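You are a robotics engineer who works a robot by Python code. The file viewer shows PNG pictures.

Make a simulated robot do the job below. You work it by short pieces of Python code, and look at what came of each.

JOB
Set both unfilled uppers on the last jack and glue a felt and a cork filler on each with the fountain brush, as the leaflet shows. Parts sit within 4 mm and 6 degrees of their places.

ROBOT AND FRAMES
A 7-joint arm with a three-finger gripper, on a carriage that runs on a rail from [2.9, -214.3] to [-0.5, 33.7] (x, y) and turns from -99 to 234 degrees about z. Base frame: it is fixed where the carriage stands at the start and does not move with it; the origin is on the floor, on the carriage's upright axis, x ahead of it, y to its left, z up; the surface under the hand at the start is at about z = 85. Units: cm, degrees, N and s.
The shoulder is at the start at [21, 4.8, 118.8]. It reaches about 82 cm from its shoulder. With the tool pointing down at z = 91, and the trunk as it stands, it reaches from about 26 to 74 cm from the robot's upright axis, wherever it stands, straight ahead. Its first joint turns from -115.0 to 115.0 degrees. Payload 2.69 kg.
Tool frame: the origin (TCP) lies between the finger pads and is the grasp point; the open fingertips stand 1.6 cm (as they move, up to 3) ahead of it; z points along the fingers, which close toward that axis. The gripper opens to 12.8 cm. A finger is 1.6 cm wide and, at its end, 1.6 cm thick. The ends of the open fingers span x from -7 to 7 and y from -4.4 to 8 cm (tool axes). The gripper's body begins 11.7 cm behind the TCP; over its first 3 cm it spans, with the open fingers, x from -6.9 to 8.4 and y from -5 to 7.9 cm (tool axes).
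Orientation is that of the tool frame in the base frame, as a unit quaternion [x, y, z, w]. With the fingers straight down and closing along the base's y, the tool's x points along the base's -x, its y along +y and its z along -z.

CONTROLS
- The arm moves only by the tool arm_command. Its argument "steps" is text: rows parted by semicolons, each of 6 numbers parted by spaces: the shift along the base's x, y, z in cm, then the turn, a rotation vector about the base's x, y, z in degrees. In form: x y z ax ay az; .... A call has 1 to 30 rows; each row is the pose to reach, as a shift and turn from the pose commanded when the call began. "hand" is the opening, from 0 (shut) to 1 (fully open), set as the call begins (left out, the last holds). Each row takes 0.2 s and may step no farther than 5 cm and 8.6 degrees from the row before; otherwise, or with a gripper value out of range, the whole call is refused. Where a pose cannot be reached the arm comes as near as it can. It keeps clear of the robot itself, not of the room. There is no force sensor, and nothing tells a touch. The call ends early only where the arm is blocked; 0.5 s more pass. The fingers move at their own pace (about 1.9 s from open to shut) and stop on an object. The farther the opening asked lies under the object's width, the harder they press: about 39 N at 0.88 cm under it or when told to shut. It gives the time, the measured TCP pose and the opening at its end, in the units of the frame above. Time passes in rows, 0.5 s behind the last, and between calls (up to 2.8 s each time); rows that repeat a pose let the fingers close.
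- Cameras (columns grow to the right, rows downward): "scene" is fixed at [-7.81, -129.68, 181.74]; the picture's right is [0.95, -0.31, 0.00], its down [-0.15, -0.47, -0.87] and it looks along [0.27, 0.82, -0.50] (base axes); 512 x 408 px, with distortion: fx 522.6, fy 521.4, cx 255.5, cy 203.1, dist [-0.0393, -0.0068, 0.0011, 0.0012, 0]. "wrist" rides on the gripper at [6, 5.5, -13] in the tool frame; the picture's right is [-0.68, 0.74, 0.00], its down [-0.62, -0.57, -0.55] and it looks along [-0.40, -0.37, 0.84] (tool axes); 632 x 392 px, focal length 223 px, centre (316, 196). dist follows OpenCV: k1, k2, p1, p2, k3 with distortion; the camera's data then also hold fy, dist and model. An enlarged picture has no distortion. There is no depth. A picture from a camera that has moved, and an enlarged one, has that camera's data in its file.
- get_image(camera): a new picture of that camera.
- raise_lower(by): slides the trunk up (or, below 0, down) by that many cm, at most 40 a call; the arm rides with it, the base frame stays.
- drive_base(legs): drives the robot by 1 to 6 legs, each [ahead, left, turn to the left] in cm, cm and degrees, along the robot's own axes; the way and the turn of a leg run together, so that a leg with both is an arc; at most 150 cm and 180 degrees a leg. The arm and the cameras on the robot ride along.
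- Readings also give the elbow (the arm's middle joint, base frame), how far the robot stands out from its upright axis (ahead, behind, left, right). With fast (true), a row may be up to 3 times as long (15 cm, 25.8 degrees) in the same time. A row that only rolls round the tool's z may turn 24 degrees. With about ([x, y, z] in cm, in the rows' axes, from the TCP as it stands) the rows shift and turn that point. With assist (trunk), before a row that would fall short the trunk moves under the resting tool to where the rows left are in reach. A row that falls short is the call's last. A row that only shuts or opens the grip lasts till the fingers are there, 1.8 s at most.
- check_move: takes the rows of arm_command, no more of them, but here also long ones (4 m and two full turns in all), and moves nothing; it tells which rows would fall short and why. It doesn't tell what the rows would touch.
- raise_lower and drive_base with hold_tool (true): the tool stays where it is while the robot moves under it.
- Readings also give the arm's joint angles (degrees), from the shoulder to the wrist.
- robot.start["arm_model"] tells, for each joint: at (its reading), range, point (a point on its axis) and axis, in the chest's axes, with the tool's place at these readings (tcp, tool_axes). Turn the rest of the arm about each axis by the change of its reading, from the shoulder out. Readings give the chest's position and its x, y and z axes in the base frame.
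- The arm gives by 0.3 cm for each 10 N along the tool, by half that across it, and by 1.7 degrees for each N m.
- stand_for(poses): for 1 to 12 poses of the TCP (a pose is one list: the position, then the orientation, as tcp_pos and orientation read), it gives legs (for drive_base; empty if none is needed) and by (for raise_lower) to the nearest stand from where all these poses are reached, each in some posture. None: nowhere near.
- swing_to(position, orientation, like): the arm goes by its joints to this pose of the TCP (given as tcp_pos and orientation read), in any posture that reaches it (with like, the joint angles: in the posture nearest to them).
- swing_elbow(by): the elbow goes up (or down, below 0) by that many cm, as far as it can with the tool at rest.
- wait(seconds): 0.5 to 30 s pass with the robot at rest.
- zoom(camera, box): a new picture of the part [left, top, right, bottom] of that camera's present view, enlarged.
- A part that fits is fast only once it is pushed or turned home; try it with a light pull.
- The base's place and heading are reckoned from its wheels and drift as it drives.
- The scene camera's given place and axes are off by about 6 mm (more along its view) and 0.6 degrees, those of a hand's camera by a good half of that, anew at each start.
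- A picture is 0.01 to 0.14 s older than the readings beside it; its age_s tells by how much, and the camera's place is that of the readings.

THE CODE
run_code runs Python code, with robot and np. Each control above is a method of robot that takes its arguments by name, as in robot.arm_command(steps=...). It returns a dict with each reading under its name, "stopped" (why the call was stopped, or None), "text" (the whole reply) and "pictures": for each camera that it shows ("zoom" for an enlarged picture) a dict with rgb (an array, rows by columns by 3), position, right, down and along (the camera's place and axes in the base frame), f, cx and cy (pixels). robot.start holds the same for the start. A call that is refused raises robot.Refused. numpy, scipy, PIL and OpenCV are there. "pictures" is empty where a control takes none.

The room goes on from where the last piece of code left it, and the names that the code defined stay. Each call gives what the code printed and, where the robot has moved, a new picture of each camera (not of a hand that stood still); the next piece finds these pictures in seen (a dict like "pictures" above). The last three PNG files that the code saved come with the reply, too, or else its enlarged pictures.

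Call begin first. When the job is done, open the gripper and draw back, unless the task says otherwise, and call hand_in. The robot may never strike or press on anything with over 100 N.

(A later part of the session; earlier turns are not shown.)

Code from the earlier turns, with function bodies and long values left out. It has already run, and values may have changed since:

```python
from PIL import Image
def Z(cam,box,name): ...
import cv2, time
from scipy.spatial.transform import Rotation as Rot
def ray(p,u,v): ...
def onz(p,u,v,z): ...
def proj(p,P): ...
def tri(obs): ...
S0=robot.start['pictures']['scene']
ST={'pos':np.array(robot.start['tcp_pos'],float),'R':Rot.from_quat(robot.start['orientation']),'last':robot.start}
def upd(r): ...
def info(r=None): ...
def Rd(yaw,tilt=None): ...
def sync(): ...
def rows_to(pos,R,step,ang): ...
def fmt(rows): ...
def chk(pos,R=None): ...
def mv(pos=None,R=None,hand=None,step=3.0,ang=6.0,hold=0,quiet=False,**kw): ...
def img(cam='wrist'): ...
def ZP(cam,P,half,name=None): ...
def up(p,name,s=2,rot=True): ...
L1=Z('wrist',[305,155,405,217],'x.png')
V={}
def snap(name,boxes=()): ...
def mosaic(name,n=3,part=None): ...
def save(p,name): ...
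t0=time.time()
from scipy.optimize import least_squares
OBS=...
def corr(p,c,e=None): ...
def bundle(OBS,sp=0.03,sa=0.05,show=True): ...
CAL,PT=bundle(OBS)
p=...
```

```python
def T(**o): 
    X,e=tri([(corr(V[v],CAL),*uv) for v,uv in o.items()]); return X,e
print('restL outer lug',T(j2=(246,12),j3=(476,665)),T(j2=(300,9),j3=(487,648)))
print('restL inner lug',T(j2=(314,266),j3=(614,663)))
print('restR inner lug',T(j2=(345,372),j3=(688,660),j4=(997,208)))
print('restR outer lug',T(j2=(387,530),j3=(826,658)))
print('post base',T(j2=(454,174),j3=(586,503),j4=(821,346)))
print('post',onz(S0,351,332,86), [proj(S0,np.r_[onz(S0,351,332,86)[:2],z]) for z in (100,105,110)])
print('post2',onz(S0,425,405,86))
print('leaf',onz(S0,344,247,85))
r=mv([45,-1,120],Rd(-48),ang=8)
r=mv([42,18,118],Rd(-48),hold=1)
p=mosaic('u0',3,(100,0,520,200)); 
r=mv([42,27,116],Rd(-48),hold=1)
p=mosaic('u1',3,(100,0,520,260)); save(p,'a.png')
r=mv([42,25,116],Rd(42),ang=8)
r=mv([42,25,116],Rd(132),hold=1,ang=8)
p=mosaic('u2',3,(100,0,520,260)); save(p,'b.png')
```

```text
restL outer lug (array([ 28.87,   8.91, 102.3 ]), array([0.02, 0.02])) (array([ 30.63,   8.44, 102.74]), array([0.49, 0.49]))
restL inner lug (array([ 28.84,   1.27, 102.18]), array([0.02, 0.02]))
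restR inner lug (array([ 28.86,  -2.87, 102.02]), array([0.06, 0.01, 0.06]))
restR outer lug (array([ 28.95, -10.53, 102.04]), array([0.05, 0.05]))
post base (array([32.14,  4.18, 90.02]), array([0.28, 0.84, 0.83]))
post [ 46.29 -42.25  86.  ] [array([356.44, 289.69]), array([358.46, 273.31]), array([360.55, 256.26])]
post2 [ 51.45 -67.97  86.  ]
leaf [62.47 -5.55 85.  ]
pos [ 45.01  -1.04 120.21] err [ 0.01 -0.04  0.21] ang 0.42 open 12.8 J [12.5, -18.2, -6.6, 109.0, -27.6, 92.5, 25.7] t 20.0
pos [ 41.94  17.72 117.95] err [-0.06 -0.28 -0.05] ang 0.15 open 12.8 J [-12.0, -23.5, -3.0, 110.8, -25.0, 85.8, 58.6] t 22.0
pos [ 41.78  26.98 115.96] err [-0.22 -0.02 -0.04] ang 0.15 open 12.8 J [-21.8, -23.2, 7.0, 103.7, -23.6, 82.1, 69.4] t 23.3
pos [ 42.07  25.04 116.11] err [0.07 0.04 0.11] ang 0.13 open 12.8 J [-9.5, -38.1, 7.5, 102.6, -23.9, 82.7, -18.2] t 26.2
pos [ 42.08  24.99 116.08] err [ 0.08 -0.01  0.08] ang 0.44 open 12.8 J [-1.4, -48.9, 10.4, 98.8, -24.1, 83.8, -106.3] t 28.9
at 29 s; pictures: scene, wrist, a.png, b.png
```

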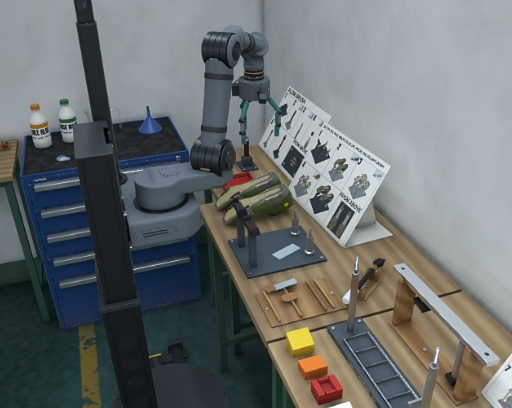

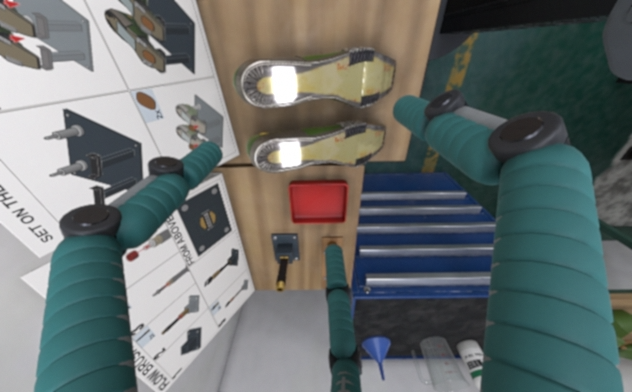

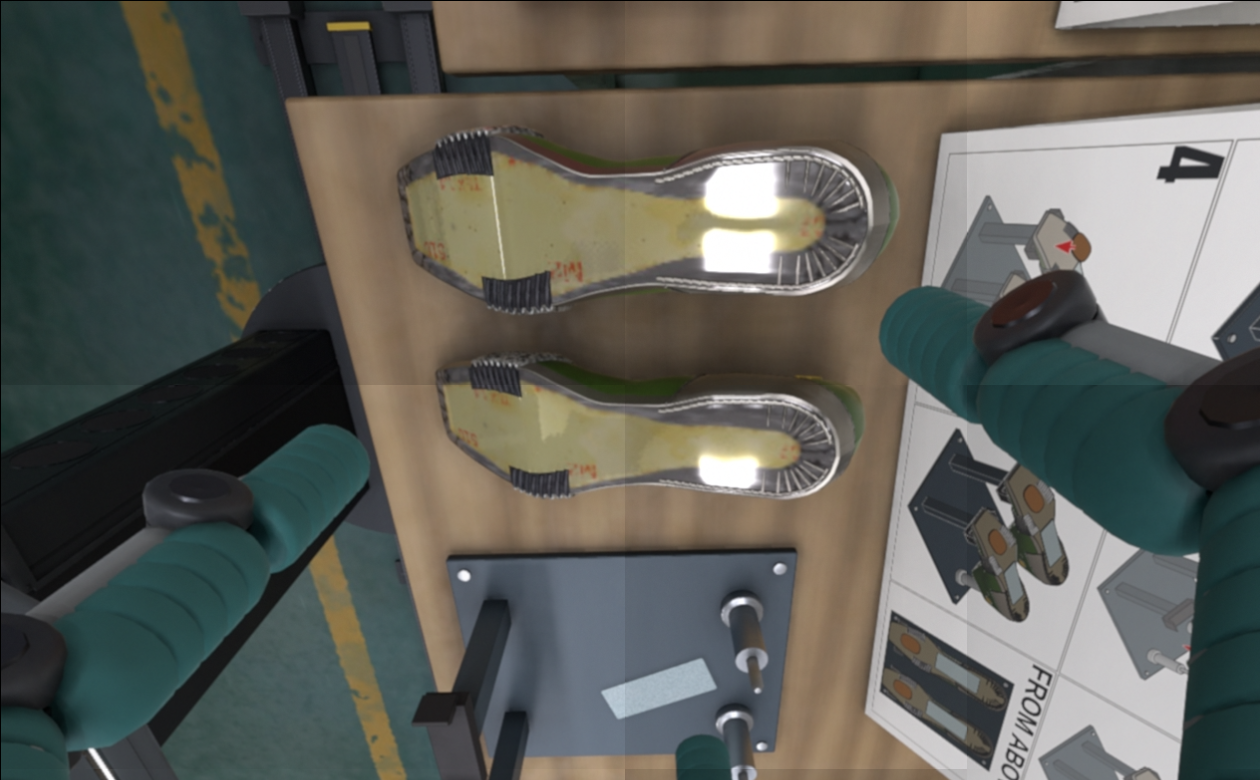

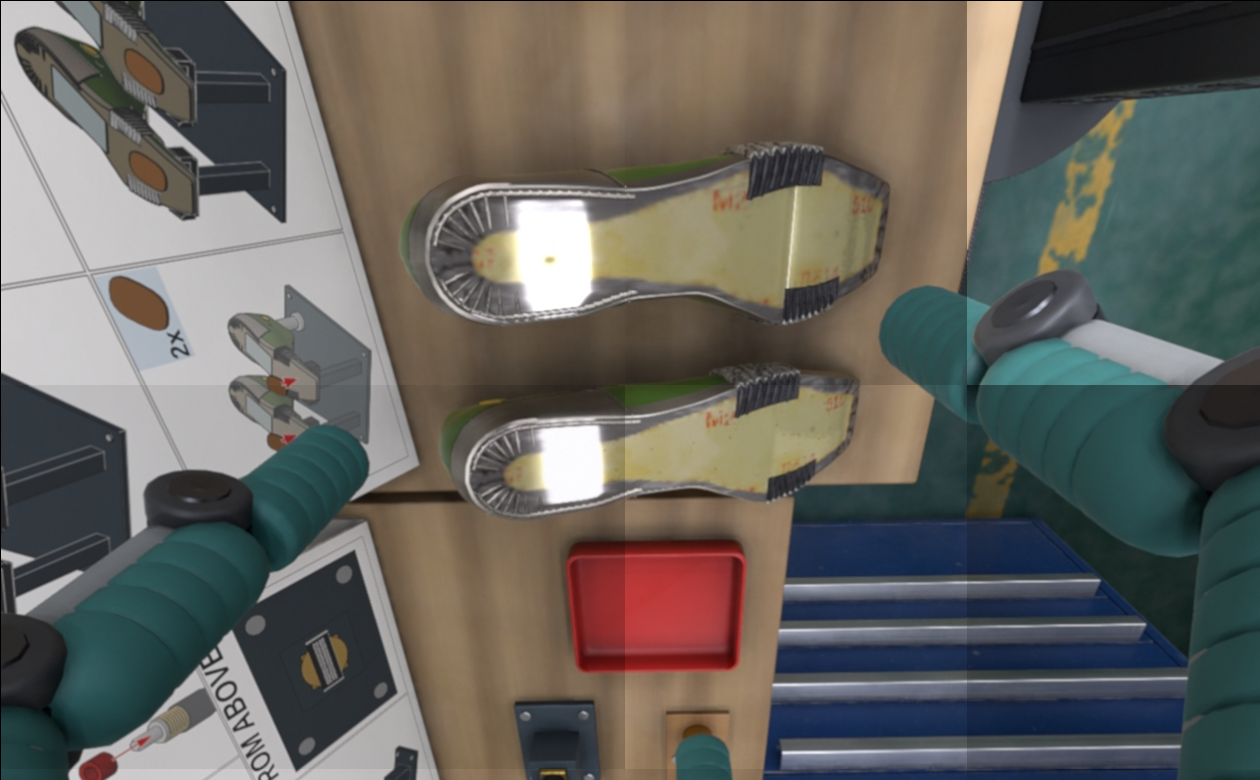

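```python
UP={}
for n,o in dict(
 A_rh=dict(u2=(750,198),u1=(569,470),j4=(724,570)),A_rt=dict(u2=(821,184),u1=(510,467),j4=(774,554)),A_lh=dict(u2=(785,289),u1=(521,396)),A_lt=dict(u2=(838,279),u1=(470,388)),
 B_rh=dict(u2=(735,416),u1=(552,272)),B_rt=dict(u2=(797,396),u1=(483,277)),B_lh=dict(u2=(768,477),u1=(493,176)),B_lt=dict(u2=(815,464),u1=(435,173)),
 A_heel=dict(u2=(472,259),u1=(801,451),j3=(172,228)),B_heel=dict(u2=(504,473),u1=(825,222)),
 A_sr=dict(u2=(634,196),u1=(660,484)),A_sl=dict(u2=(636,292),u1=(659,410)),
 B_sr=dict(u2=(640,421),u1=(657,283)),B_sl=dict(u2=(636,489),u1=(656,181)),
 A_dot=dict(j4=(520,555),j3=(264,186)),B_dot=dict(j4=(538,669),j3=(66,191),u2=(490,402)),
 ).items():
    UP[n],e=T(**o); print(n,UP[n],e)
def ortho(p,x0,x1,y0,y1,z,res=0.05):
    """top view: columns = +x, rows = -y"""
    xs=np.arange(x0,x1,res);ys=np.arange(y1,y0,-res);X,Y=np.meshgrid(xs,ys)
    Zz=z(X,Y) if callable(z) else np.full_like(X,z)
    uv=proj(corr(p,CAL),np.stack([X,Y,Zz],-1)).astype(np.float32)
    return cv2.remap(p['rgb'],uv[...,0],uv[...,1],cv2.INTER_CUBIC)
def sweep(views,x0,x1,y0,y1,zs,res=0.1,w=9):
    best=None;S=[]
    for z in zs:
        G=[]
        for v in views:
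            g=cv2.cvtColor(ortho(V[v],x0,x1,y0,y1,z,res),cv2.COLOR_RGB2GRAY).astype(np.float32)
            g=np.log(g+10); m=cv2.blur(g,(w,w)); s=np.sqrt(np.maximum(cv2.blur(g*g,(w,w))-m*m,0)+1e-4); G.append((g,m,s))
        c=0;k=0
        for i in range(len(G)):
            for j in range(i):
                c=c+(cv2.blur(G[i][0]*G[j][0],(w,w))-G[i][1]*G[j][1])/G[i][2]/G[j][2];k+=1
        S.append(c/k)
    S=np.array(S);return np.array(zs)[S.argmax(0)],S.max(0)
Hh,Sc=sweep(['u0','u1','u2'],26,60,14,39,np.arange(84.5,99,0.1))
for y in (19,21,23,30,32,34):
    i=int((39-y)/0.1); print(y,[ (x,round(float(Hh[i,int((x-26)/.1)]),1)) for x in range(29,57,2) if Sc[i,int((x-26)/.1)]>0.5])
c=cv2.applyColorMap(np.clip((Hh-84.5)/14*255,0,255).astype(np.uint8),cv2.COLORMAP_TURBO)[...,::-1].copy(); c[Sc<0.5]=0
save(cv2.resize(c,None,fx=3,fy=3,interpolation=cv2.INTER_NEAREST),'a.png')
p=Z('scene',[212,165,297,230],'b.png'); up(p,'b.png',2,False)
```

```text
A_rh [37.12 19.12 92.33] [0.04 0.07 0.04]
A_rt [33.47 18.7  90.89] [0.05 0.05 0.04]
A_lh [34.79 23.28 91.56] [0.05 0.05]
A_lt [31.5  23.14 89.46] [0.12 0.12]
B_rh [37.12 29.74 92.35] [0.03 0.03]
B_rt [33.25 29.25 90.34] [0.03 0.03]
B_lh [34.66 33.83 91.51] [0.05 0.05]
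B_lt [31.34 33.92 89.33] [0.06 0.06]
A_heel [49.95 21.38 95.51] [0.07 0.03 0.04]
B_heel [49.91 32.02 94.91] [0.02 0.02]
A_sr [42.54 18.95 94.08] [0.02 0.02]
A_sl [42.51 23.06 93.57] [0.03 0.03]
B_sr [42.39 29.43 93.99] [0.01 0.01]
B_sl [42.52 33.62 93.59] [0.16 0.16]
A_dot [51.4  19.35 89.74] [0.05 0.05]
B_dot [51.25 29.69 90.03] [0.12 0.1  0.06]
19 [(29, 95.2), (31, 88.7), (33, 91.2), (35, 91.9), (37, 92.2), (39, 92.9), (45, 95.6), (47, 95.8), (49, 93.2), (51, 95.8), (53, 93.5), (55, 90.3)]
21 [(29, 89.1), (31, 94.8), (33, 94.5), (41, 93.0), (45, 92.9), (49, 95.4), (53, 94.7), (55, 94.2)]
23 [(29, 88.9), (31, 88.6), (33, 90.2), (35, 91.5), (39, 89.4), (41, 90.2), (43, 97.8), (45, 98.9), (47, 98.3), (53, 93.3), (55, 90.6)]
30 [(29, 98.1), (31, 88.6), (37, 92.2), (39, 92.3), (41, 93.2), (43, 88.0), (45, 93.5), (47, 94.0), (51, 95.9), (55, 92.5)]
32 []
34 []
at 29 s; pictures: a.png, b.png
```

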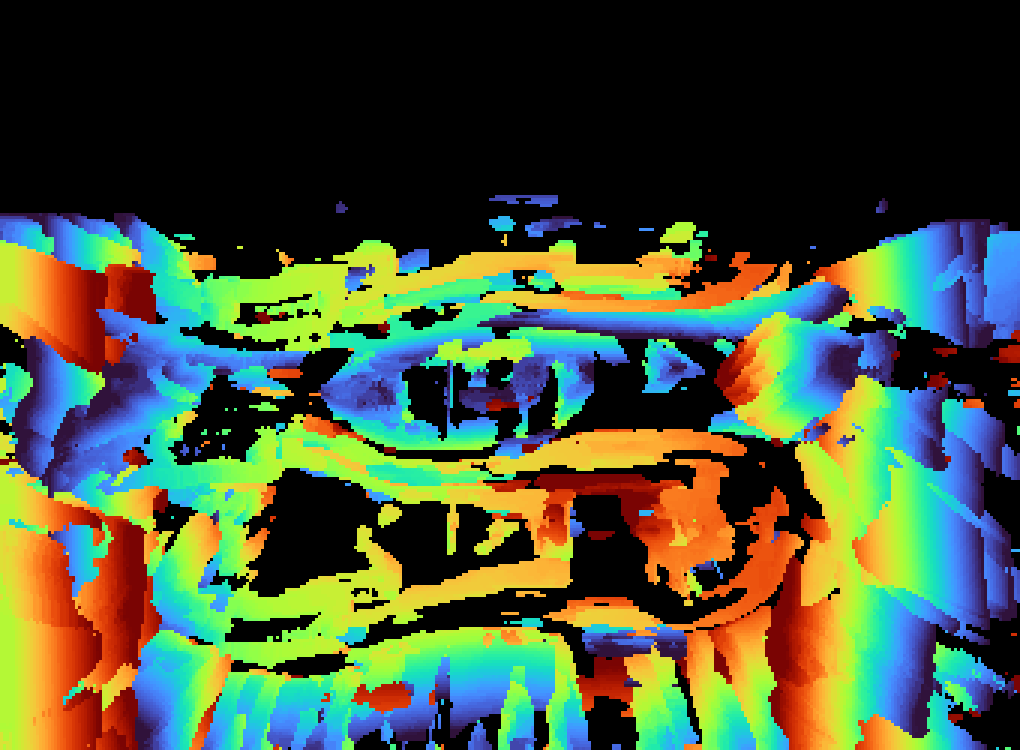

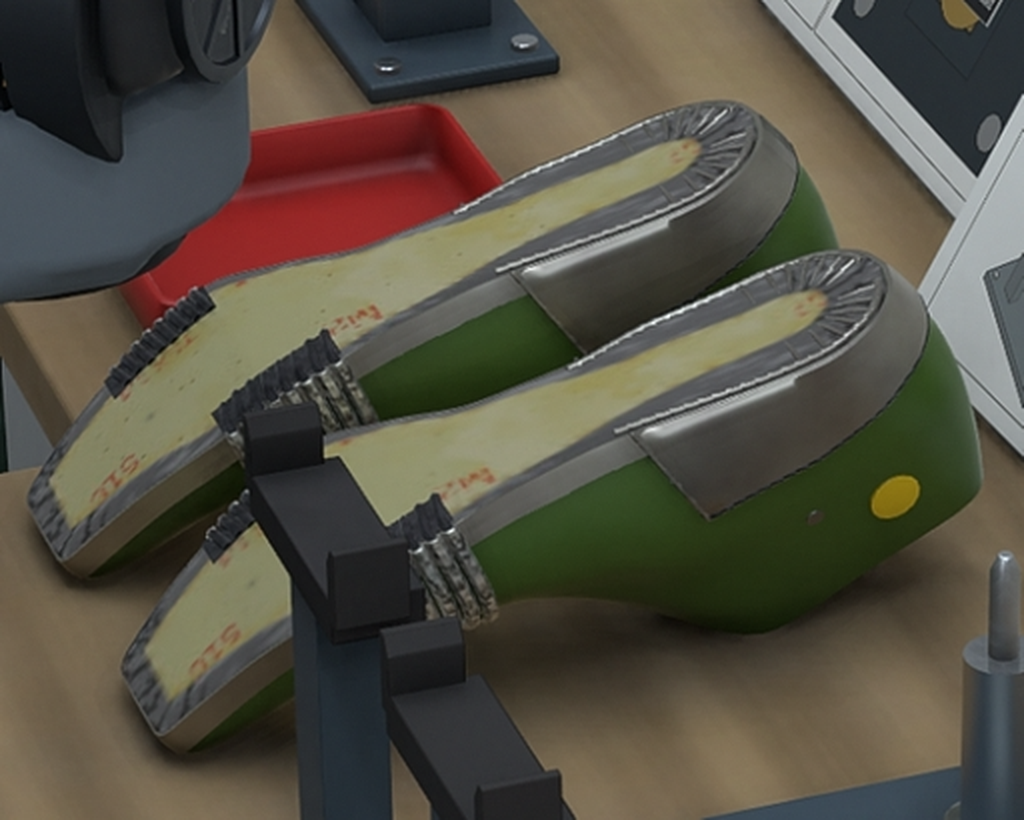

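```python
r=mv([42,5,118],Rd(60),ang=8)
r=mv([42,-18,114],Rd(-18),ang=8,hold=1)
FS={};tiles=[];wt=[]
s=img('scene'); u,v=proj(s,ST['pos']); print(u,v)
for h in (1.0,0.7,0.5,0.3,0.15,0.0):
    r=mv(hand=h,hold=4)
    q=robot.zoom(camera='scene',box=[int(u-42),int(v-44),int(u+43),int(v+24)])['pictures']['zoom']
    w=snap('f%.2f'%h)
    FS[h]=(q,r['opening'],w); tiles.append(q['rgb']); wt.append(w['rgb'])
save(np.vstack([np.hstack(tiles[:3]),np.hstack(tiles[3:])]),'a.png')
save(np.vstack([np.hstack(wt[:2]),np.hstack(wt[2:4]),np.hstack(wt[4:])]),'b.png')
```

```text
pos [ 42.04   4.97 118.02] err [ 0.04 -0.03  0.02] ang 0.11 open 12.8 J [14.3, -37.0, -8.6, 116.1, -24.8, 85.9, -62.2] t 31.4
pos [ 42.05 -18.02 113.92] err [ 0.05 -0.02 -0.08] ang 0.26 open 12.8 J [33.0, -10.7, -2.2, 119.9, -20.5, 73.3, -24.6] t 34.0
304.66155098241165 196.49413332642172
pos [ 42.07 -18.04 113.92] err [ 0.07 -0.04 -0.08] ang 0.37 open 12.8 J [32.9, -10.7, -2.3, 120.0, -20.6, 73.2, -24.6] t 35.1
pos [ 42.07 -18.04 113.92] err [ 0.07 -0.04 -0.08] ang 0.37 open 9.01 J [32.9, -10.7, -2.3, 120.0, -20.6, 73.2, -24.6] t 36.9
pos [ 42.07 -18.04 113.92] err [ 0.07 -0.04 -0.08] ang 0.37 open 6.38 J [32.9, -10.7, -2.3, 120.0, -20.6, 73.2, -24.6] t 38.5
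pos [ 42.07 -18.04 113.92] err [ 0.07 -0.04 -0.08] ang 0.37 open 3.77 J [32.9, -10.7, -2.3, 120.0, -20.6, 73.2, -24.6] t 40.1
pos [ 42.07 -18.04 113.92] err [ 0.07 -0.04 -0.08] ang 0.37 open 1.89 J [32.9, -10.7, -2.3, 120.0, -20.6, 73.2, -24.6] t 42.1
pos [ 42.07 -18.04 113.92] err [ 0.07 -0.04 -0.08] ang 0.37 open 0.23 J [32.9, -10.7, -2.3, 120.0, -20.6, 73.2, -24.6] t 43.7
at 44 s; pictures: scene, wrist, a.png, b.png
```

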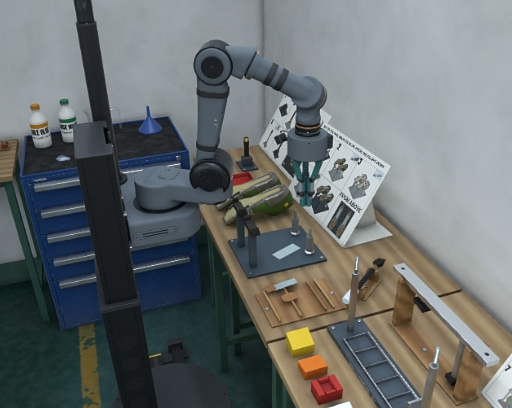

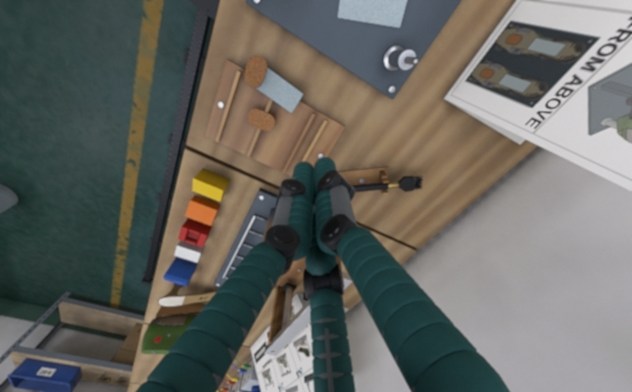

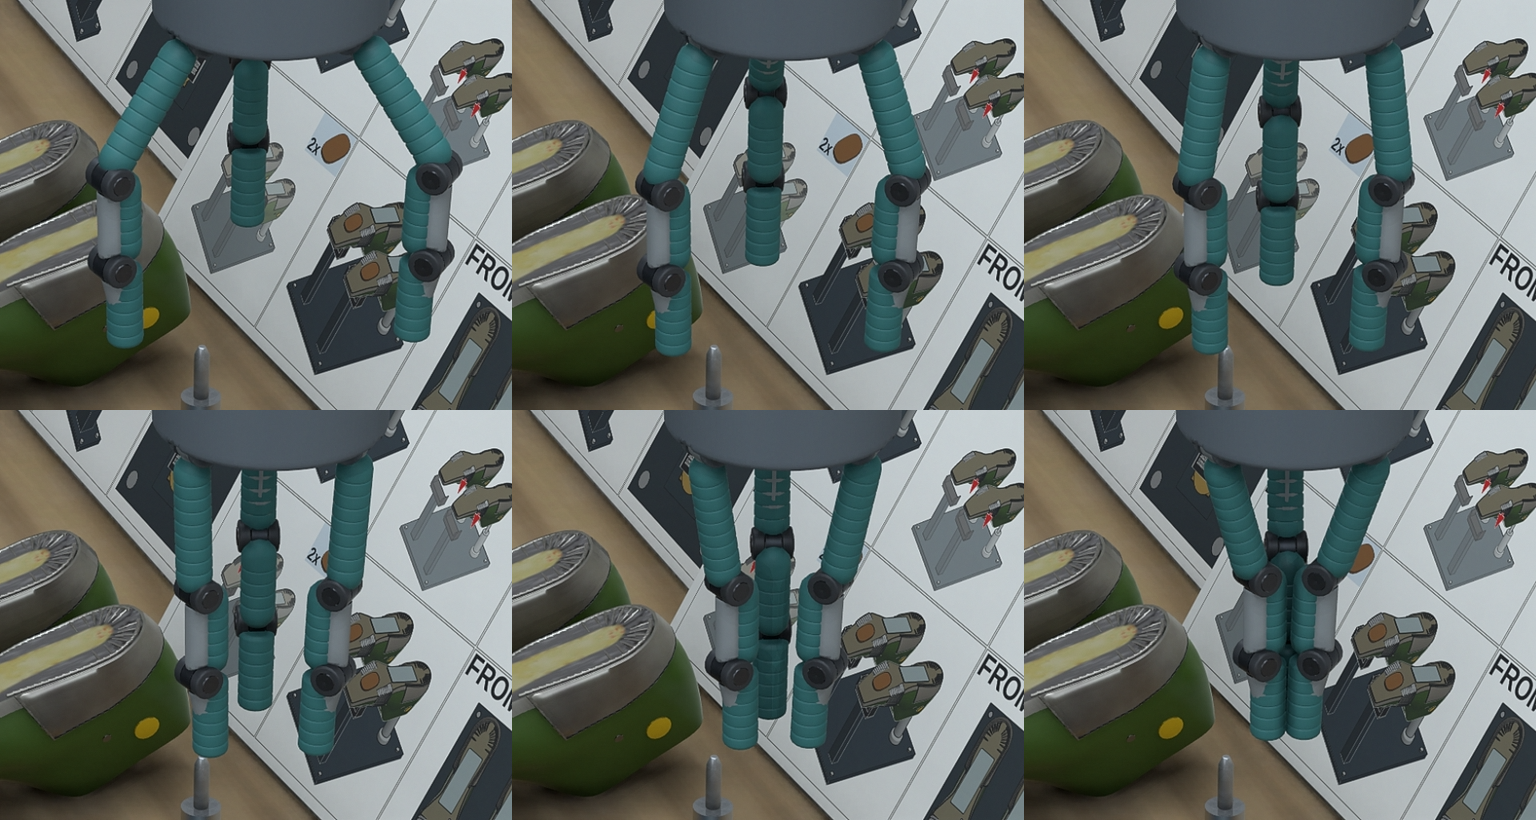

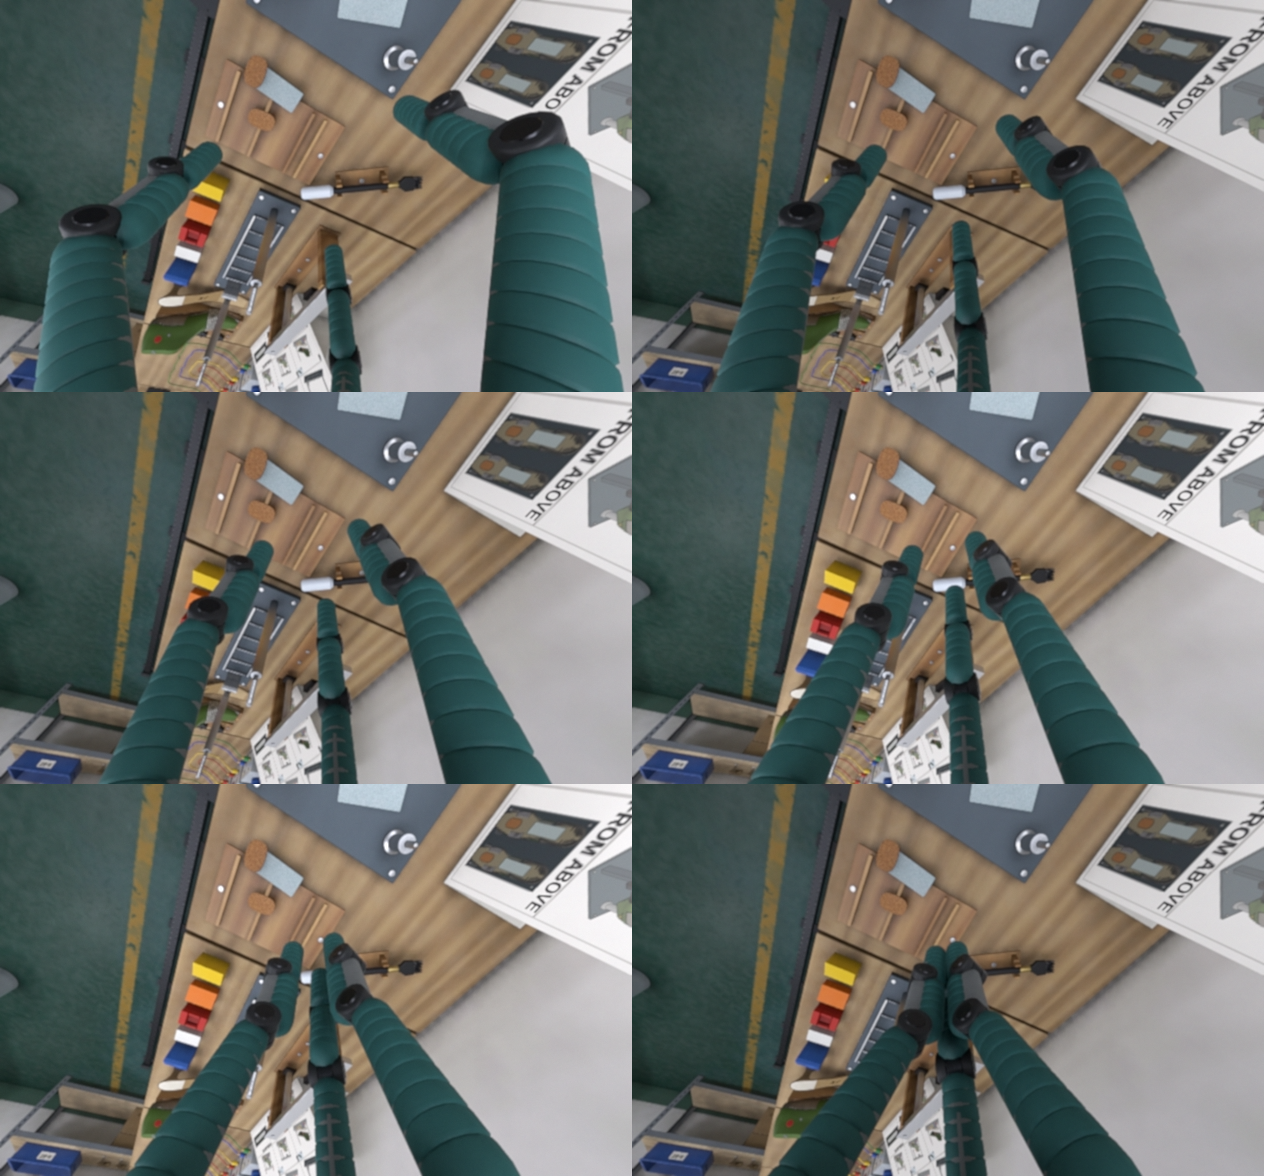

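```python
r=mv(hand=0.35,hold=3)
q=robot.zoom(camera='scene',box=[int(u-20),int(v-10),int(u+20),int(v+22)])['pictures']['zoom']; save(q,'c.png')
r=mv([37,-24,106],Rd(-48),hand=1.0,hold=1)
p=mosaic('r1',4,(170,0,470,190)); save(p,'a.png')
r=mv([40,-24,108],Rd(-48)); r=mv([40,-23,108],Rd(-138),ang=8); r=mv([39,-23,105],Rd(-138),hold=1)
p=mosaic('r2',4,(170,0,470,190)); save(p,'b.png')
```

```text
pos [ 42.07 -18.04 113.92] err [ 0.07 -0.04 -0.08] ang 0.37 open 4.46 J [32.9, -10.7, -2.3, 120.0, -20.6, 73.2, -24.6] t 45.3
pos [ 37.02 -23.95 106.16] err [0.02 0.05 0.16] ang 0.30 open 12.77 J [37.3, 0.6, 3.8, 135.1, -12.5, 47.6, -2.2] t 47.1
pos [ 40.08 -24.01 108.16] err [ 0.08 -0.01  0.16] ang 0.32 open 12.77 J [35.3, -0.3, 5.4, 126.5, -15.0, 55.9, -1.8] t 47.9
pos [ 39.88 -23.   108.19] err [-0.12  0.    0.19] ang 0.26 open 12.77 J [21.5, 20.2, 5.7, 126.1, -15.1, 56.4, 81.3] t 50.9
pos [ 39.11 -23.14 105.18] err [ 0.11 -0.14  0.18] ang 0.06 open 12.77 J [21.3, 21.9, 8.4, 131.5, -12.3, 46.7, 82.6] t 51.7
at 52 s; pictures: scene, wrist, c.png, a.png, b.png
```

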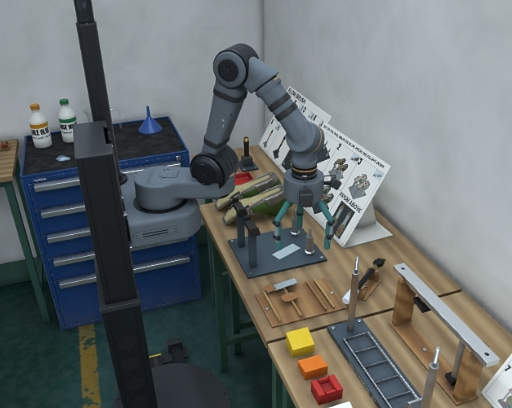

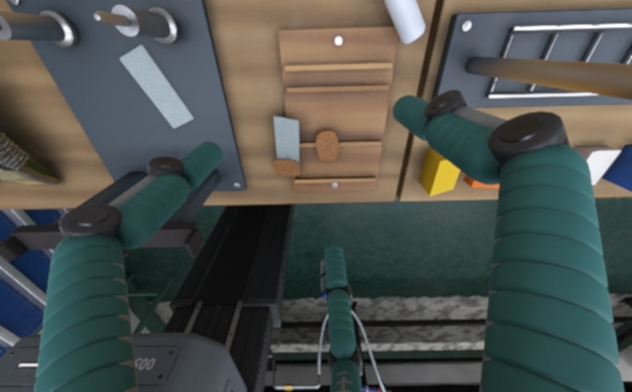

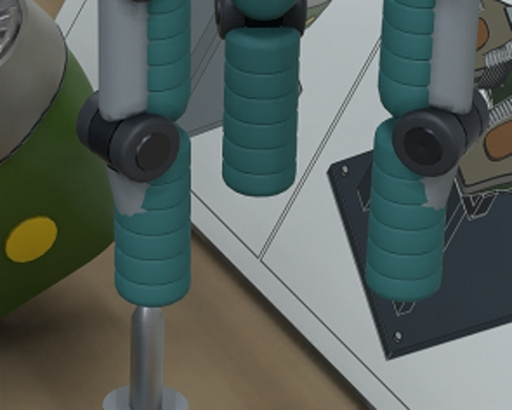

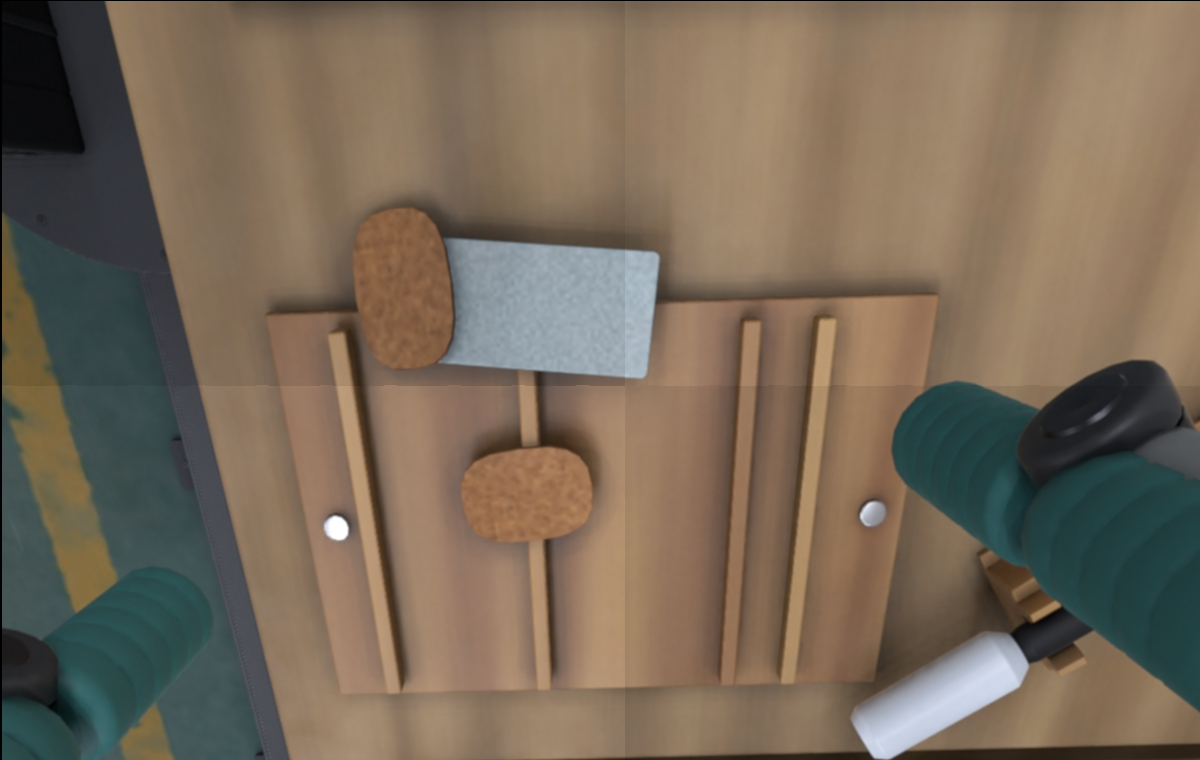

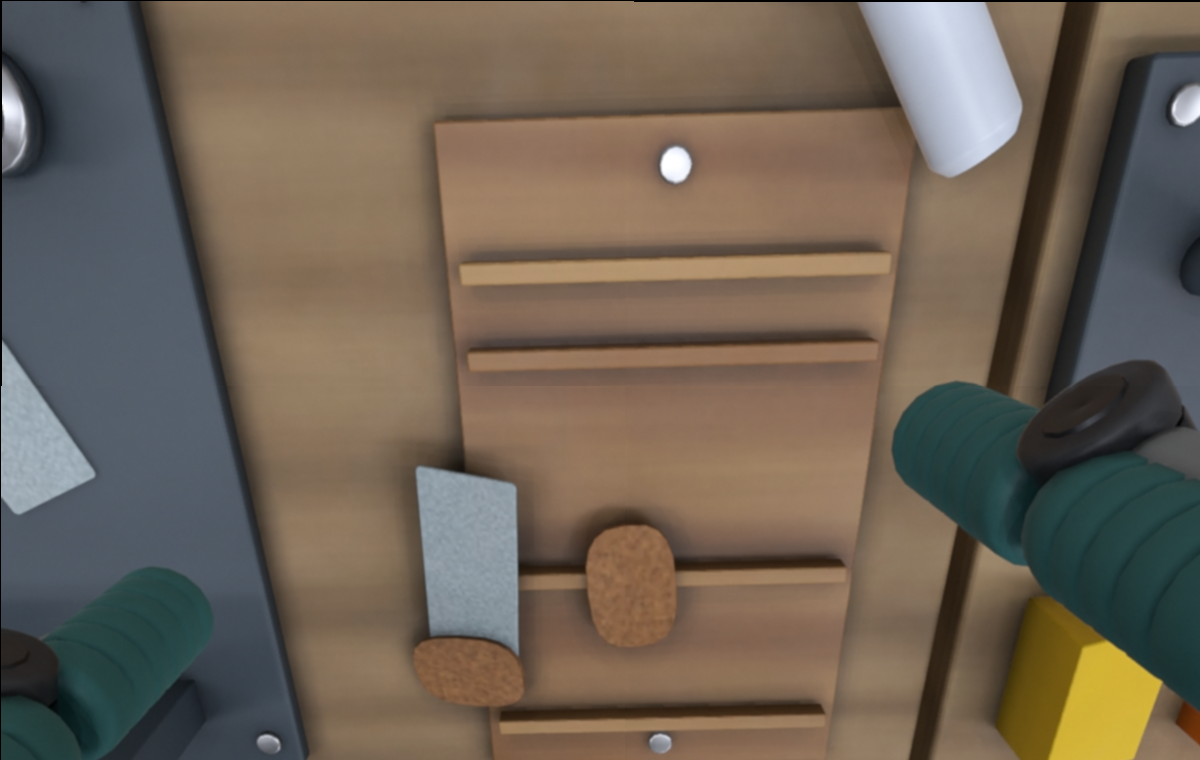

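```python
r=mv([40,-23,110],Rd(-138)); r=mv([40,-23,110],Rd(-48),ang=8); r=mv([39,-23,110],Rd(42),ang=8); r=mv([37,-23,106],Rd(42),hold=1)
p=mosaic('r3',4,(170,0,470,190)); save(p,'a.png')
for n,o in dict(
 f2_a=dict(r1=(660,251),r2=(416,465)),f2_b=dict(r1=(646,379),r2=(517,484)),
 rail1n=dict(r1=(337,333),r2=(501,722)),rail1f=dict(r1=(394,693),r2=(825,716)),
 rail2f=dict(r1=(545,689),r2=(847,573)),
 rail3n=dict(r1=(752,321),r2=(469,362)),rail3f=dict(r1=(728,684),r2=(878,350)),
 rail4n=dict(r1=(827,319),r2=(461,275)),rail4f=dict(r1=(788,683),r2=(891,264)),
 c1=dict(r1=(938,295),r2=(435,124)),RS1=dict(r1=(873,513),r2=(676,164)),RS2=dict(r1=(337,527),r2=(660,743)),
 k1=dict(r1=(404,288),r2=(468,672)),k2=dict(r1=(527,494),r2=(632,585))).items():
    print(n,*T(**o))
```

```text
pos [ 39.87 -23.14 110.25] err [-0.13 -0.14  0.25] ang 0.13 open 12.77 J [21.6, 20.1, 3.2, 123.5, -17.0, 62.4, 79.6] t 52.5
pos [ 40.04 -23.03 110.17] err [ 0.04 -0.03  0.17] ang 0.27 open 12.77 J [34.8, -0.8, 2.3, 124.8, -16.4, 61.7, -2.8] t 55.2
pos [ 39.04 -23.19 110.14] err [ 0.04 -0.19  0.14] ang 0.47 open 12.77 J [50.1, -24.3, 2.4, 124.8, -16.5, 61.7, -84.9] t 57.9
pos [ 37.02 -23.19 106.1 ] err [ 0.02 -0.19  0.1 ] ang 0.09 open 12.77 J [51.4, -24.1, 4.6, 134.1, -12.5, 48.0, -82.0] t 58.7
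f2_a [ 39.47 -17.48  87.47] [0.07 0.07]
f2_b [ 39.07 -20.89  88.47] [0.09 0.09]
rail1n [ 29.1  -19.64  86.55] [0.13 0.13]
rail1f [ 29.29 -32.72  86.68] [0.15 0.15]
rail2f [ 35.4  -32.56  86.95] [0.09 0.09]
rail3n [ 42.52 -19.45  87.07] [0.08 0.08]
rail3f [ 42.73 -32.4   87.05] [0.09 0.09]
rail4n [ 44.91 -19.42  87.1 ] [0.09 0.09]
rail4f [ 45.09 -32.34  87.17] [0.08 0.08]
c1 [ 48.65 -18.88  86.19] [0.08 0.08]
RS1 [ 47.63 -25.84  86.41] [0.09 0.09]
RS2 [ 27.97 -26.1   86.36] [0.08 0.08]
k1 [ 31.41 -18.44  86.56] [0.06 0.06]
k2 [ 35.06 -24.79  87.08] [0.1 0.1]
at 59 s; pictures: scene, wrist, a.png
```

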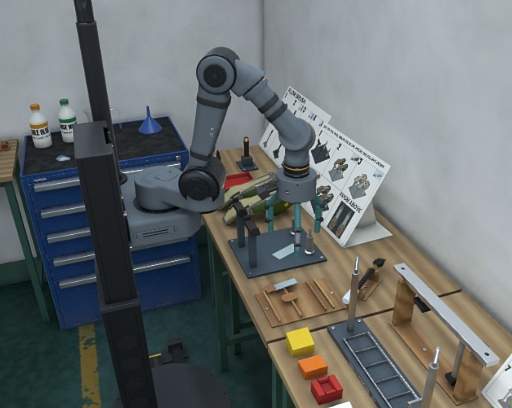

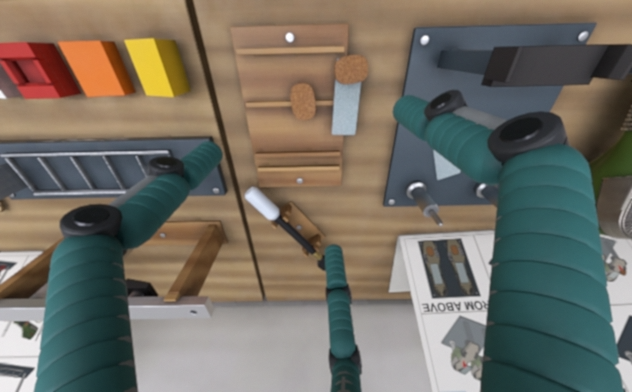

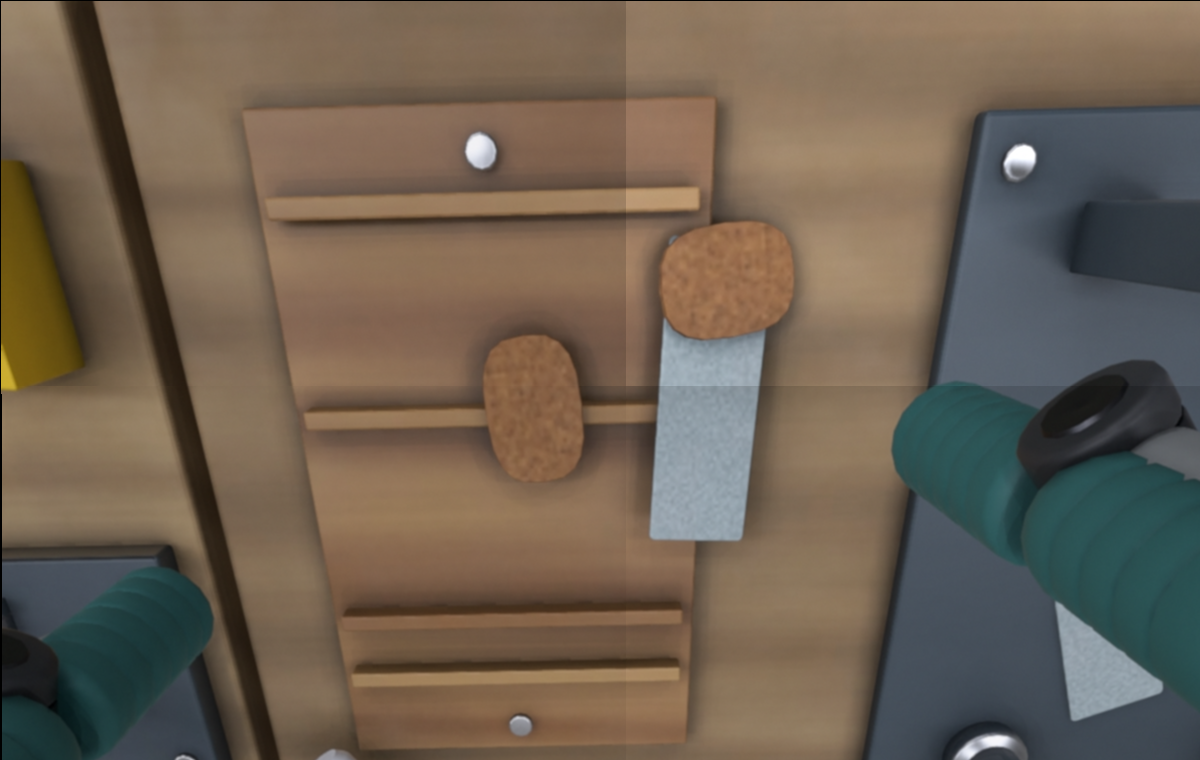

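```python
OBS['RS1'].update(r1=(873,513),r2=(676,164),r3=(521,725))
OBS['RS2'].update(r1=(337,527),r2=(660,743),r3=(481,151))
OBS['S3'].update(r2=(268,743),r3=(1020,162),u1=(0,0)); del OBS['S3']['u1']
OBS['S4'].update(u1=(464,575)); OBS['S2'].update(u1=(780,569)); OBS['S1'].update(u1=(762,747)); OBS['pinL'].update(u1=(757,689))
OBS['F1'].update(r2=(95,475),u1=(618,719)); OBS['F2'].update(r2=(19,515),u1=(601,689)); OBS['F4'].update(r3=(1072,721),u1=(717,688)); OBS['F3'].update(r3=(1163,692),u1=(704,658))
OBS.update(
 f2_a=dict(r1=(660,251),r2=(416,465),r3=(743,541),j2=(619,517),j1=(319,110),j3=(905,388)),
 f2_b=dict(r1=(646,379),r2=(517,484),r3=(650,539),j2=(614,564),j1=(241,101)),
 rail1n=dict(r1=(337,333),r2=(501,722),r3=(699,198)),rail1f=dict(r1=(394,693),r2=(825,716),r3=(267,209)),
 rail2f=dict(r1=(545,689),r2=(847,573),r3=(305,421)),
 rail3n=dict(r1=(752,321),r2=(469,362),r3=(682,617)),rail3f=dict(r1=(728,684),r2=(878,350),r3=(342,624)),
 rail4n=dict(r1=(827,319),r2=(461,275),r3=(679,674)),rail4f=dict(r1=(788,683),r2=(891,264),r3=(353,680)),
 c1=dict(r1=(938,295),r2=(435,124),r3=(686,741),j1=(349,301),j3=(950,224)),c2=dict(r1=(268,314),r3=(716,98),j2=(454,532)),c3=dict(r1=(341,693),r3=(243,111)),
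 k1=dict(r1=(404,288),r2=(468,672),r3=(727,280)),k2=dict(r1=(527,494),r2=(632,585),r3=(533,408)))
CAL,PT=bundle(OBS,sp=0.07,sa=0.15)
```

```text
cal [-0.    0.19  0.13 -0.1   0.19  0.12] sd [0.06 0.2  0.29 0.09 0.11 0.13] rms px 0.5471765865540118
[[ 0.01 -0.01  0.01 -0.    0.04  0.07]
 [-0.01  0.    0.03 -0.07  0.01 -0.05]
 [-0.04  0.    0.    0.04  0.05  0.03]
 [ 0.    0.01 -0.03  0.05 -0.02 -0.02]
 [ 0.03  0.02 -0.03  0.09 -0.05  0.03]
 [ 0.01 -0.    0.04 -0.1   0.06 -0.04]
 [-0.01 -0.03 -0.02 -0.05  0.01 -0.07]
 [ 0.02  0.   -0.01  0.07 -0.01  0.05]]
S1 [51.81 -9.82 86.91]
S2 [51.6   8.79 86.89]
S3 [ 28.43 -10.13  86.88]
S4 [28.14  8.5  86.83]
pinR [49.11 -6.4  95.97]
pinL [48.93  5.24 96.1 ]
F1 [39.1  -6.38 86.82]
F2 [37.74 -3.17 86.61]
F3 [46.15  0.31 86.75]
F4 [47.47 -2.97 86.72]
C1 [ 52.99 -10.9   86.61]
C2 [52.74  9.94 86.41]
RS1 [ 47.64 -25.85  86.41]
RS2 [ 28.01 -26.08  86.47]
CS [ 58.   -26.49  86.35]
f2_a [ 39.49 -17.47  87.58]
f2_b [ 39.09 -20.87  88.49]
rail1n [ 29.23 -19.62  86.85]
rail1f [ 29.4  -32.63  86.91]
rail2f [ 35.43 -32.53  87.03]
rail3n [ 42.54 -19.44  87.16]
rail3f [ 42.75 -32.4   87.08]
rail4n [ 44.93 -19.42  87.15]
rail4f [ 45.11 -32.35  87.16]
c1 [ 48.68 -18.86  86.07]
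c2 [ 26.8  -19.15  86.07]
c3 [ 26.98 -33.06  86.12]
k1 [ 31.42 -18.46  86.53]
k2 [ 35.08 -24.79  87.09]
at 59 s; pictures: none, as the robot has not moved
```

```python
C=dict(j1=((49,-1,116),42),j4=((42,3,118),132),j2=((42,-3,118),-48),j3=((45,-1,118),-138),u0=((42,18,118),-48),u1=((42,27,116),-48),u2=((42,25,116),132),r1=((37,-24,106),-48),r2=((39,-23,105),-138),r3=((37,-23,106),42))
def camA(p):
    A=np.array([p['right'],p['down'],p['along']]).T;U,_,Vt=np.linalg.svd(A);return Rot.from_matrix(U@Vt)
Rm=Rot.concatenate([V[v]['R'].inv()*camA(V[v]) for v in C]).mean()
tm=np.mean([V[v]['R'].inv().apply(V[v]['position']-V[v]['tcp']) for v in C],0)
print(Rm.as_matrix().T.tolist(),tm)
for v,(c,y) in C.items():
    p=V[v];Rt=camA(p)*Rm.inv();t=p['position']-Rt.apply([6,5.5,-13])
    print(v,'cam-cmd',t-c,(Rt*Rd(y).inv()).as_rotvec(degrees=True),' read-cmd',p['tcp']-c,(p['R']*Rd(y).inv()).as_rotvec(degrees=True))
a=img();b=img();print(a['position'].tolist(),b['position'].tolist(),a['along'].tolist(),b['along'].tolist())
for i in range(3):
    r=robot.wait(seconds=0.5);a=img();print(r['tcp_pos'],r['orientation'],a['position'].tolist(),a['along'].tolist(),r['joint angles'],r['chest position'])
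```

```text
[[-0.6759310069818455, 0.7369647729097739, 0.0004441740112326731], [-0.616063649641444, -0.5647116659679984, -0.5491505384774837], [-0.40445377163647633, -0.3714615159201445, 0.8357233326881186]] [  6.     5.47 -13.  ]
j1 cam-cmd [0.09 0.01 0.1 ] [-0.15  0.02 -0.02]  read-cmd [-0.02  0.01  0.12] [-0.25  0.02  0.05]
j4 cam-cmd [ 0.06 -0.    0.09] [-0.05 -0.17 -0.07]  read-cmd [-0.13 -0.09  0.03] [ 0.06 -0.15 -0.16]
j2 cam-cmd [-0.11 -0.02  0.12] [ 0.3   0.12 -0.37]  read-cmd [-0.14 -0.05  0.19] [ 0.35  0.22 -0.41]
j3 cam-cmd [-0.08  0.11  0.12] [ 0.19  0.02 -0.25]  read-cmd [-0.03 -0.01  0.16] [ 0.15 -0.07 -0.27]
u0 cam-cmd [ 0.01 -0.08 -0.05] [-0.08 -0.12  0.05]  read-cmd [-0.06 -0.28 -0.05] [-0.05 -0.1   0.1 ]
u1 cam-cmd [-0.14  0.02  0.08] [-0.09 -0.02 -0.04]  read-cmd [-0.22 -0.02 -0.04] [-0.05 -0.1   0.1 ]
u2 cam-cmd [-0.02 -0.03  0.12] [ 0.15 -0.08  0.36]  read-cmd [ 0.08 -0.01  0.08] [0.26 0.01 0.35]
r1 cam-cmd [-0.09  0.    0.1 ] [-0.12 -0.22 -0.17]  read-cmd [0.02 0.05 0.16] [-0.2  -0.16 -0.16]
r2 cam-cmd [0.04 0.03 0.15] [0.04 0.11 0.02]  read-cmd [ 0.11 -0.14  0.18] [ 0.    0.   -0.06]
r3 cam-cmd [ 0.09 -0.1   0.07] [0.01 0.02 0.12]  read-cmd [ 0.02 -0.19  0.1 ] [0.   0.   0.09]
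[28.96, -23.05, 119.07] [28.96, -23.05, 119.07] [0.5488, -0.0042, -0.8359] [0.5488, -0.0042, -0.8359]
[37.02, -23.2, 106.11] [-0.359, 0.933, 0.0, 0.0] [28.96, -23.04, 119.09] [0.5487, -0.0047, -0.836] [51.4, -24.1, 4.6, 134.0, -12.6, 48.0, -82.0] [-0.03, -0.05, 120.83]
[37.03, -23.2, 106.12] [-0.359, 0.933, 0.0, 0.0] [28.97, -23.04, 119.09] [0.5487, -0.0047, -0.836] [51.4, -24.1, 4.6, 134.0, -12.6, 48.1, -82.0] [-0.03, -0.05, 120.83]
[37.03, -23.2, 106.12] [-0.359, 0.933, 0.0, 0.0] [28.97, -23.04, 119.09] [0.5486, -0.0046, -0.836] [51.4, -24.1, 4.6, 134.0, -12.6, 48.1, -82.0] [-0.03, -0.05, 120.83]
at 60 s; pictures: scene, wrist
```

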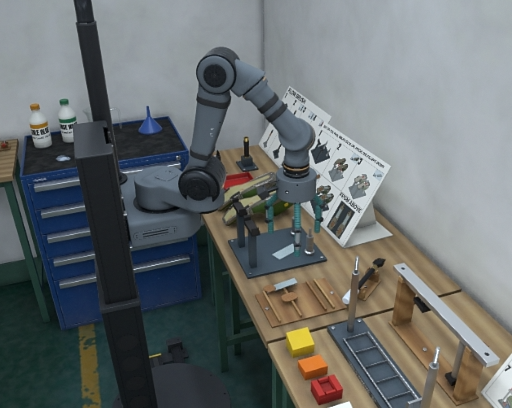

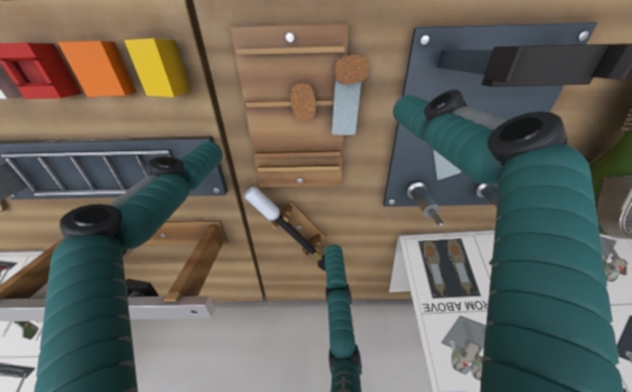

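```python
MT=np.array([6,5.5,-13.]); 
def toolpose(p=None):
    p=p or img(); Rt=camA(p)*Rm.inv(); return np.array(p['position'])-Rt.apply(MT),Rt
r=mv([40,-20,116],Rd(42))
plan=[((38,-8,114),42,(0,20,0)),((46,-8,114),42,(0,-20,0)),((42,-14,114),42,(-20,0,0)),((42,-2,114),42,(20,0,0)),((42,-6,130),42,(0,15,0)),
      ((42,0,114),-48,(-20,0,0)),((42,-10,114),-48,(20,0,0)),((45,-6,114),-48,(0,20,0)),((44,-5,114),-138,(0,-20,0)),((42,-6,114),-138,(0,15,0))]
for i,(c,y,t) in enumerate(plan):
    r=mv(c,Rd(y,t),hold=2,ang=8)
    mosaic('c%d'%i,2,(0,0,628,388))
save(np.vstack([np.hstack([cv2.resize(V['c%d'%(i+3*j)]['rgb'],None,fx=.4,fy=.4) for i in range(3)]) for j in range(3)]),'a.png')
```

```text
pos [ 40.27 -20.01 116.08] err [ 0.27 -0.01  0.08] ang 0.09 open 12.77 J [46.0, -25.4, -3.1, 115.6, -22.7, 79.7, -85.3] t 61.5
pos [ 37.97  -8.03 113.98] err [-0.03 -0.03 -0.02] ang 0.14 open 12.77 J [29.8, -29.3, 4.9, 115.6, -28.7, 94.8, -71.0] t 63.2
pos [ 46.03  -8.1  113.96] err [ 0.03 -0.1  -0.04] ang 0.22 open 12.77 J [32.7, -34.1, -16.2, 137.2, -12.5, 45.1, -51.8] t 65.0
pos [ 42.04 -14.08 114.29] err [ 0.04 -0.08  0.29] ang 0.19 open 12.77 J [25.9, -32.2, -6.5, 128.1, -42.9, 73.4, -45.1] t 66.5
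pos [ 42.    -2.02 114.25] err [ 0.   -0.02  0.25] ang 0.24 open 12.77 J [38.3, -33.8, -3.1, 124.7, 2.5, 72.9, -78.4] t 68.3
pos [ 42.12  -6.06 130.19] err [ 0.12 -0.06  0.19] ang 0.14 open 12.77 J [29.8, -33.1, 8.3, 69.2, -70.6, 161.2, -110.0] t 70.1
pos [ 41.96  -0.1  114.02] err [-0.04 -0.1   0.02] ang 0.40 open 12.77 J [4.2, -32.0, -4.6, 126.8, -42.3, 80.9, 61.6] t 73.3
pos [ 42.17 -10.   114.19] err [0.17 0.   0.19] ang 0.19 open 12.77 J [45.1, -26.3, 2.0, 118.9, -1.9, 79.3, -2.8] t 75.5
pos [ 45.02  -6.12 114.23] err [ 0.02 -0.12  0.23] ang 0.38 open 12.77 J [25.6, -27.1, 17.3, 97.8, -31.5, 102.4, 17.6] t 76.9
pos [ 44.18  -5.17 114.2 ] err [ 0.18 -0.17  0.2 ] ang 0.24 open 12.77 J [36.8, -51.8, -17.8, 138.3, -20.0, 46.8, 145.9] t 80.1
pos [ 41.94  -6.1  114.22] err [-0.06 -0.1   0.22] ang 0.14 open 12.77 J [38.7, -45.6, 10.5, 105.7, -26.5, 94.1, 116.0] t 81.7
at 82 s; pictures: scene, wrist, a.png
```

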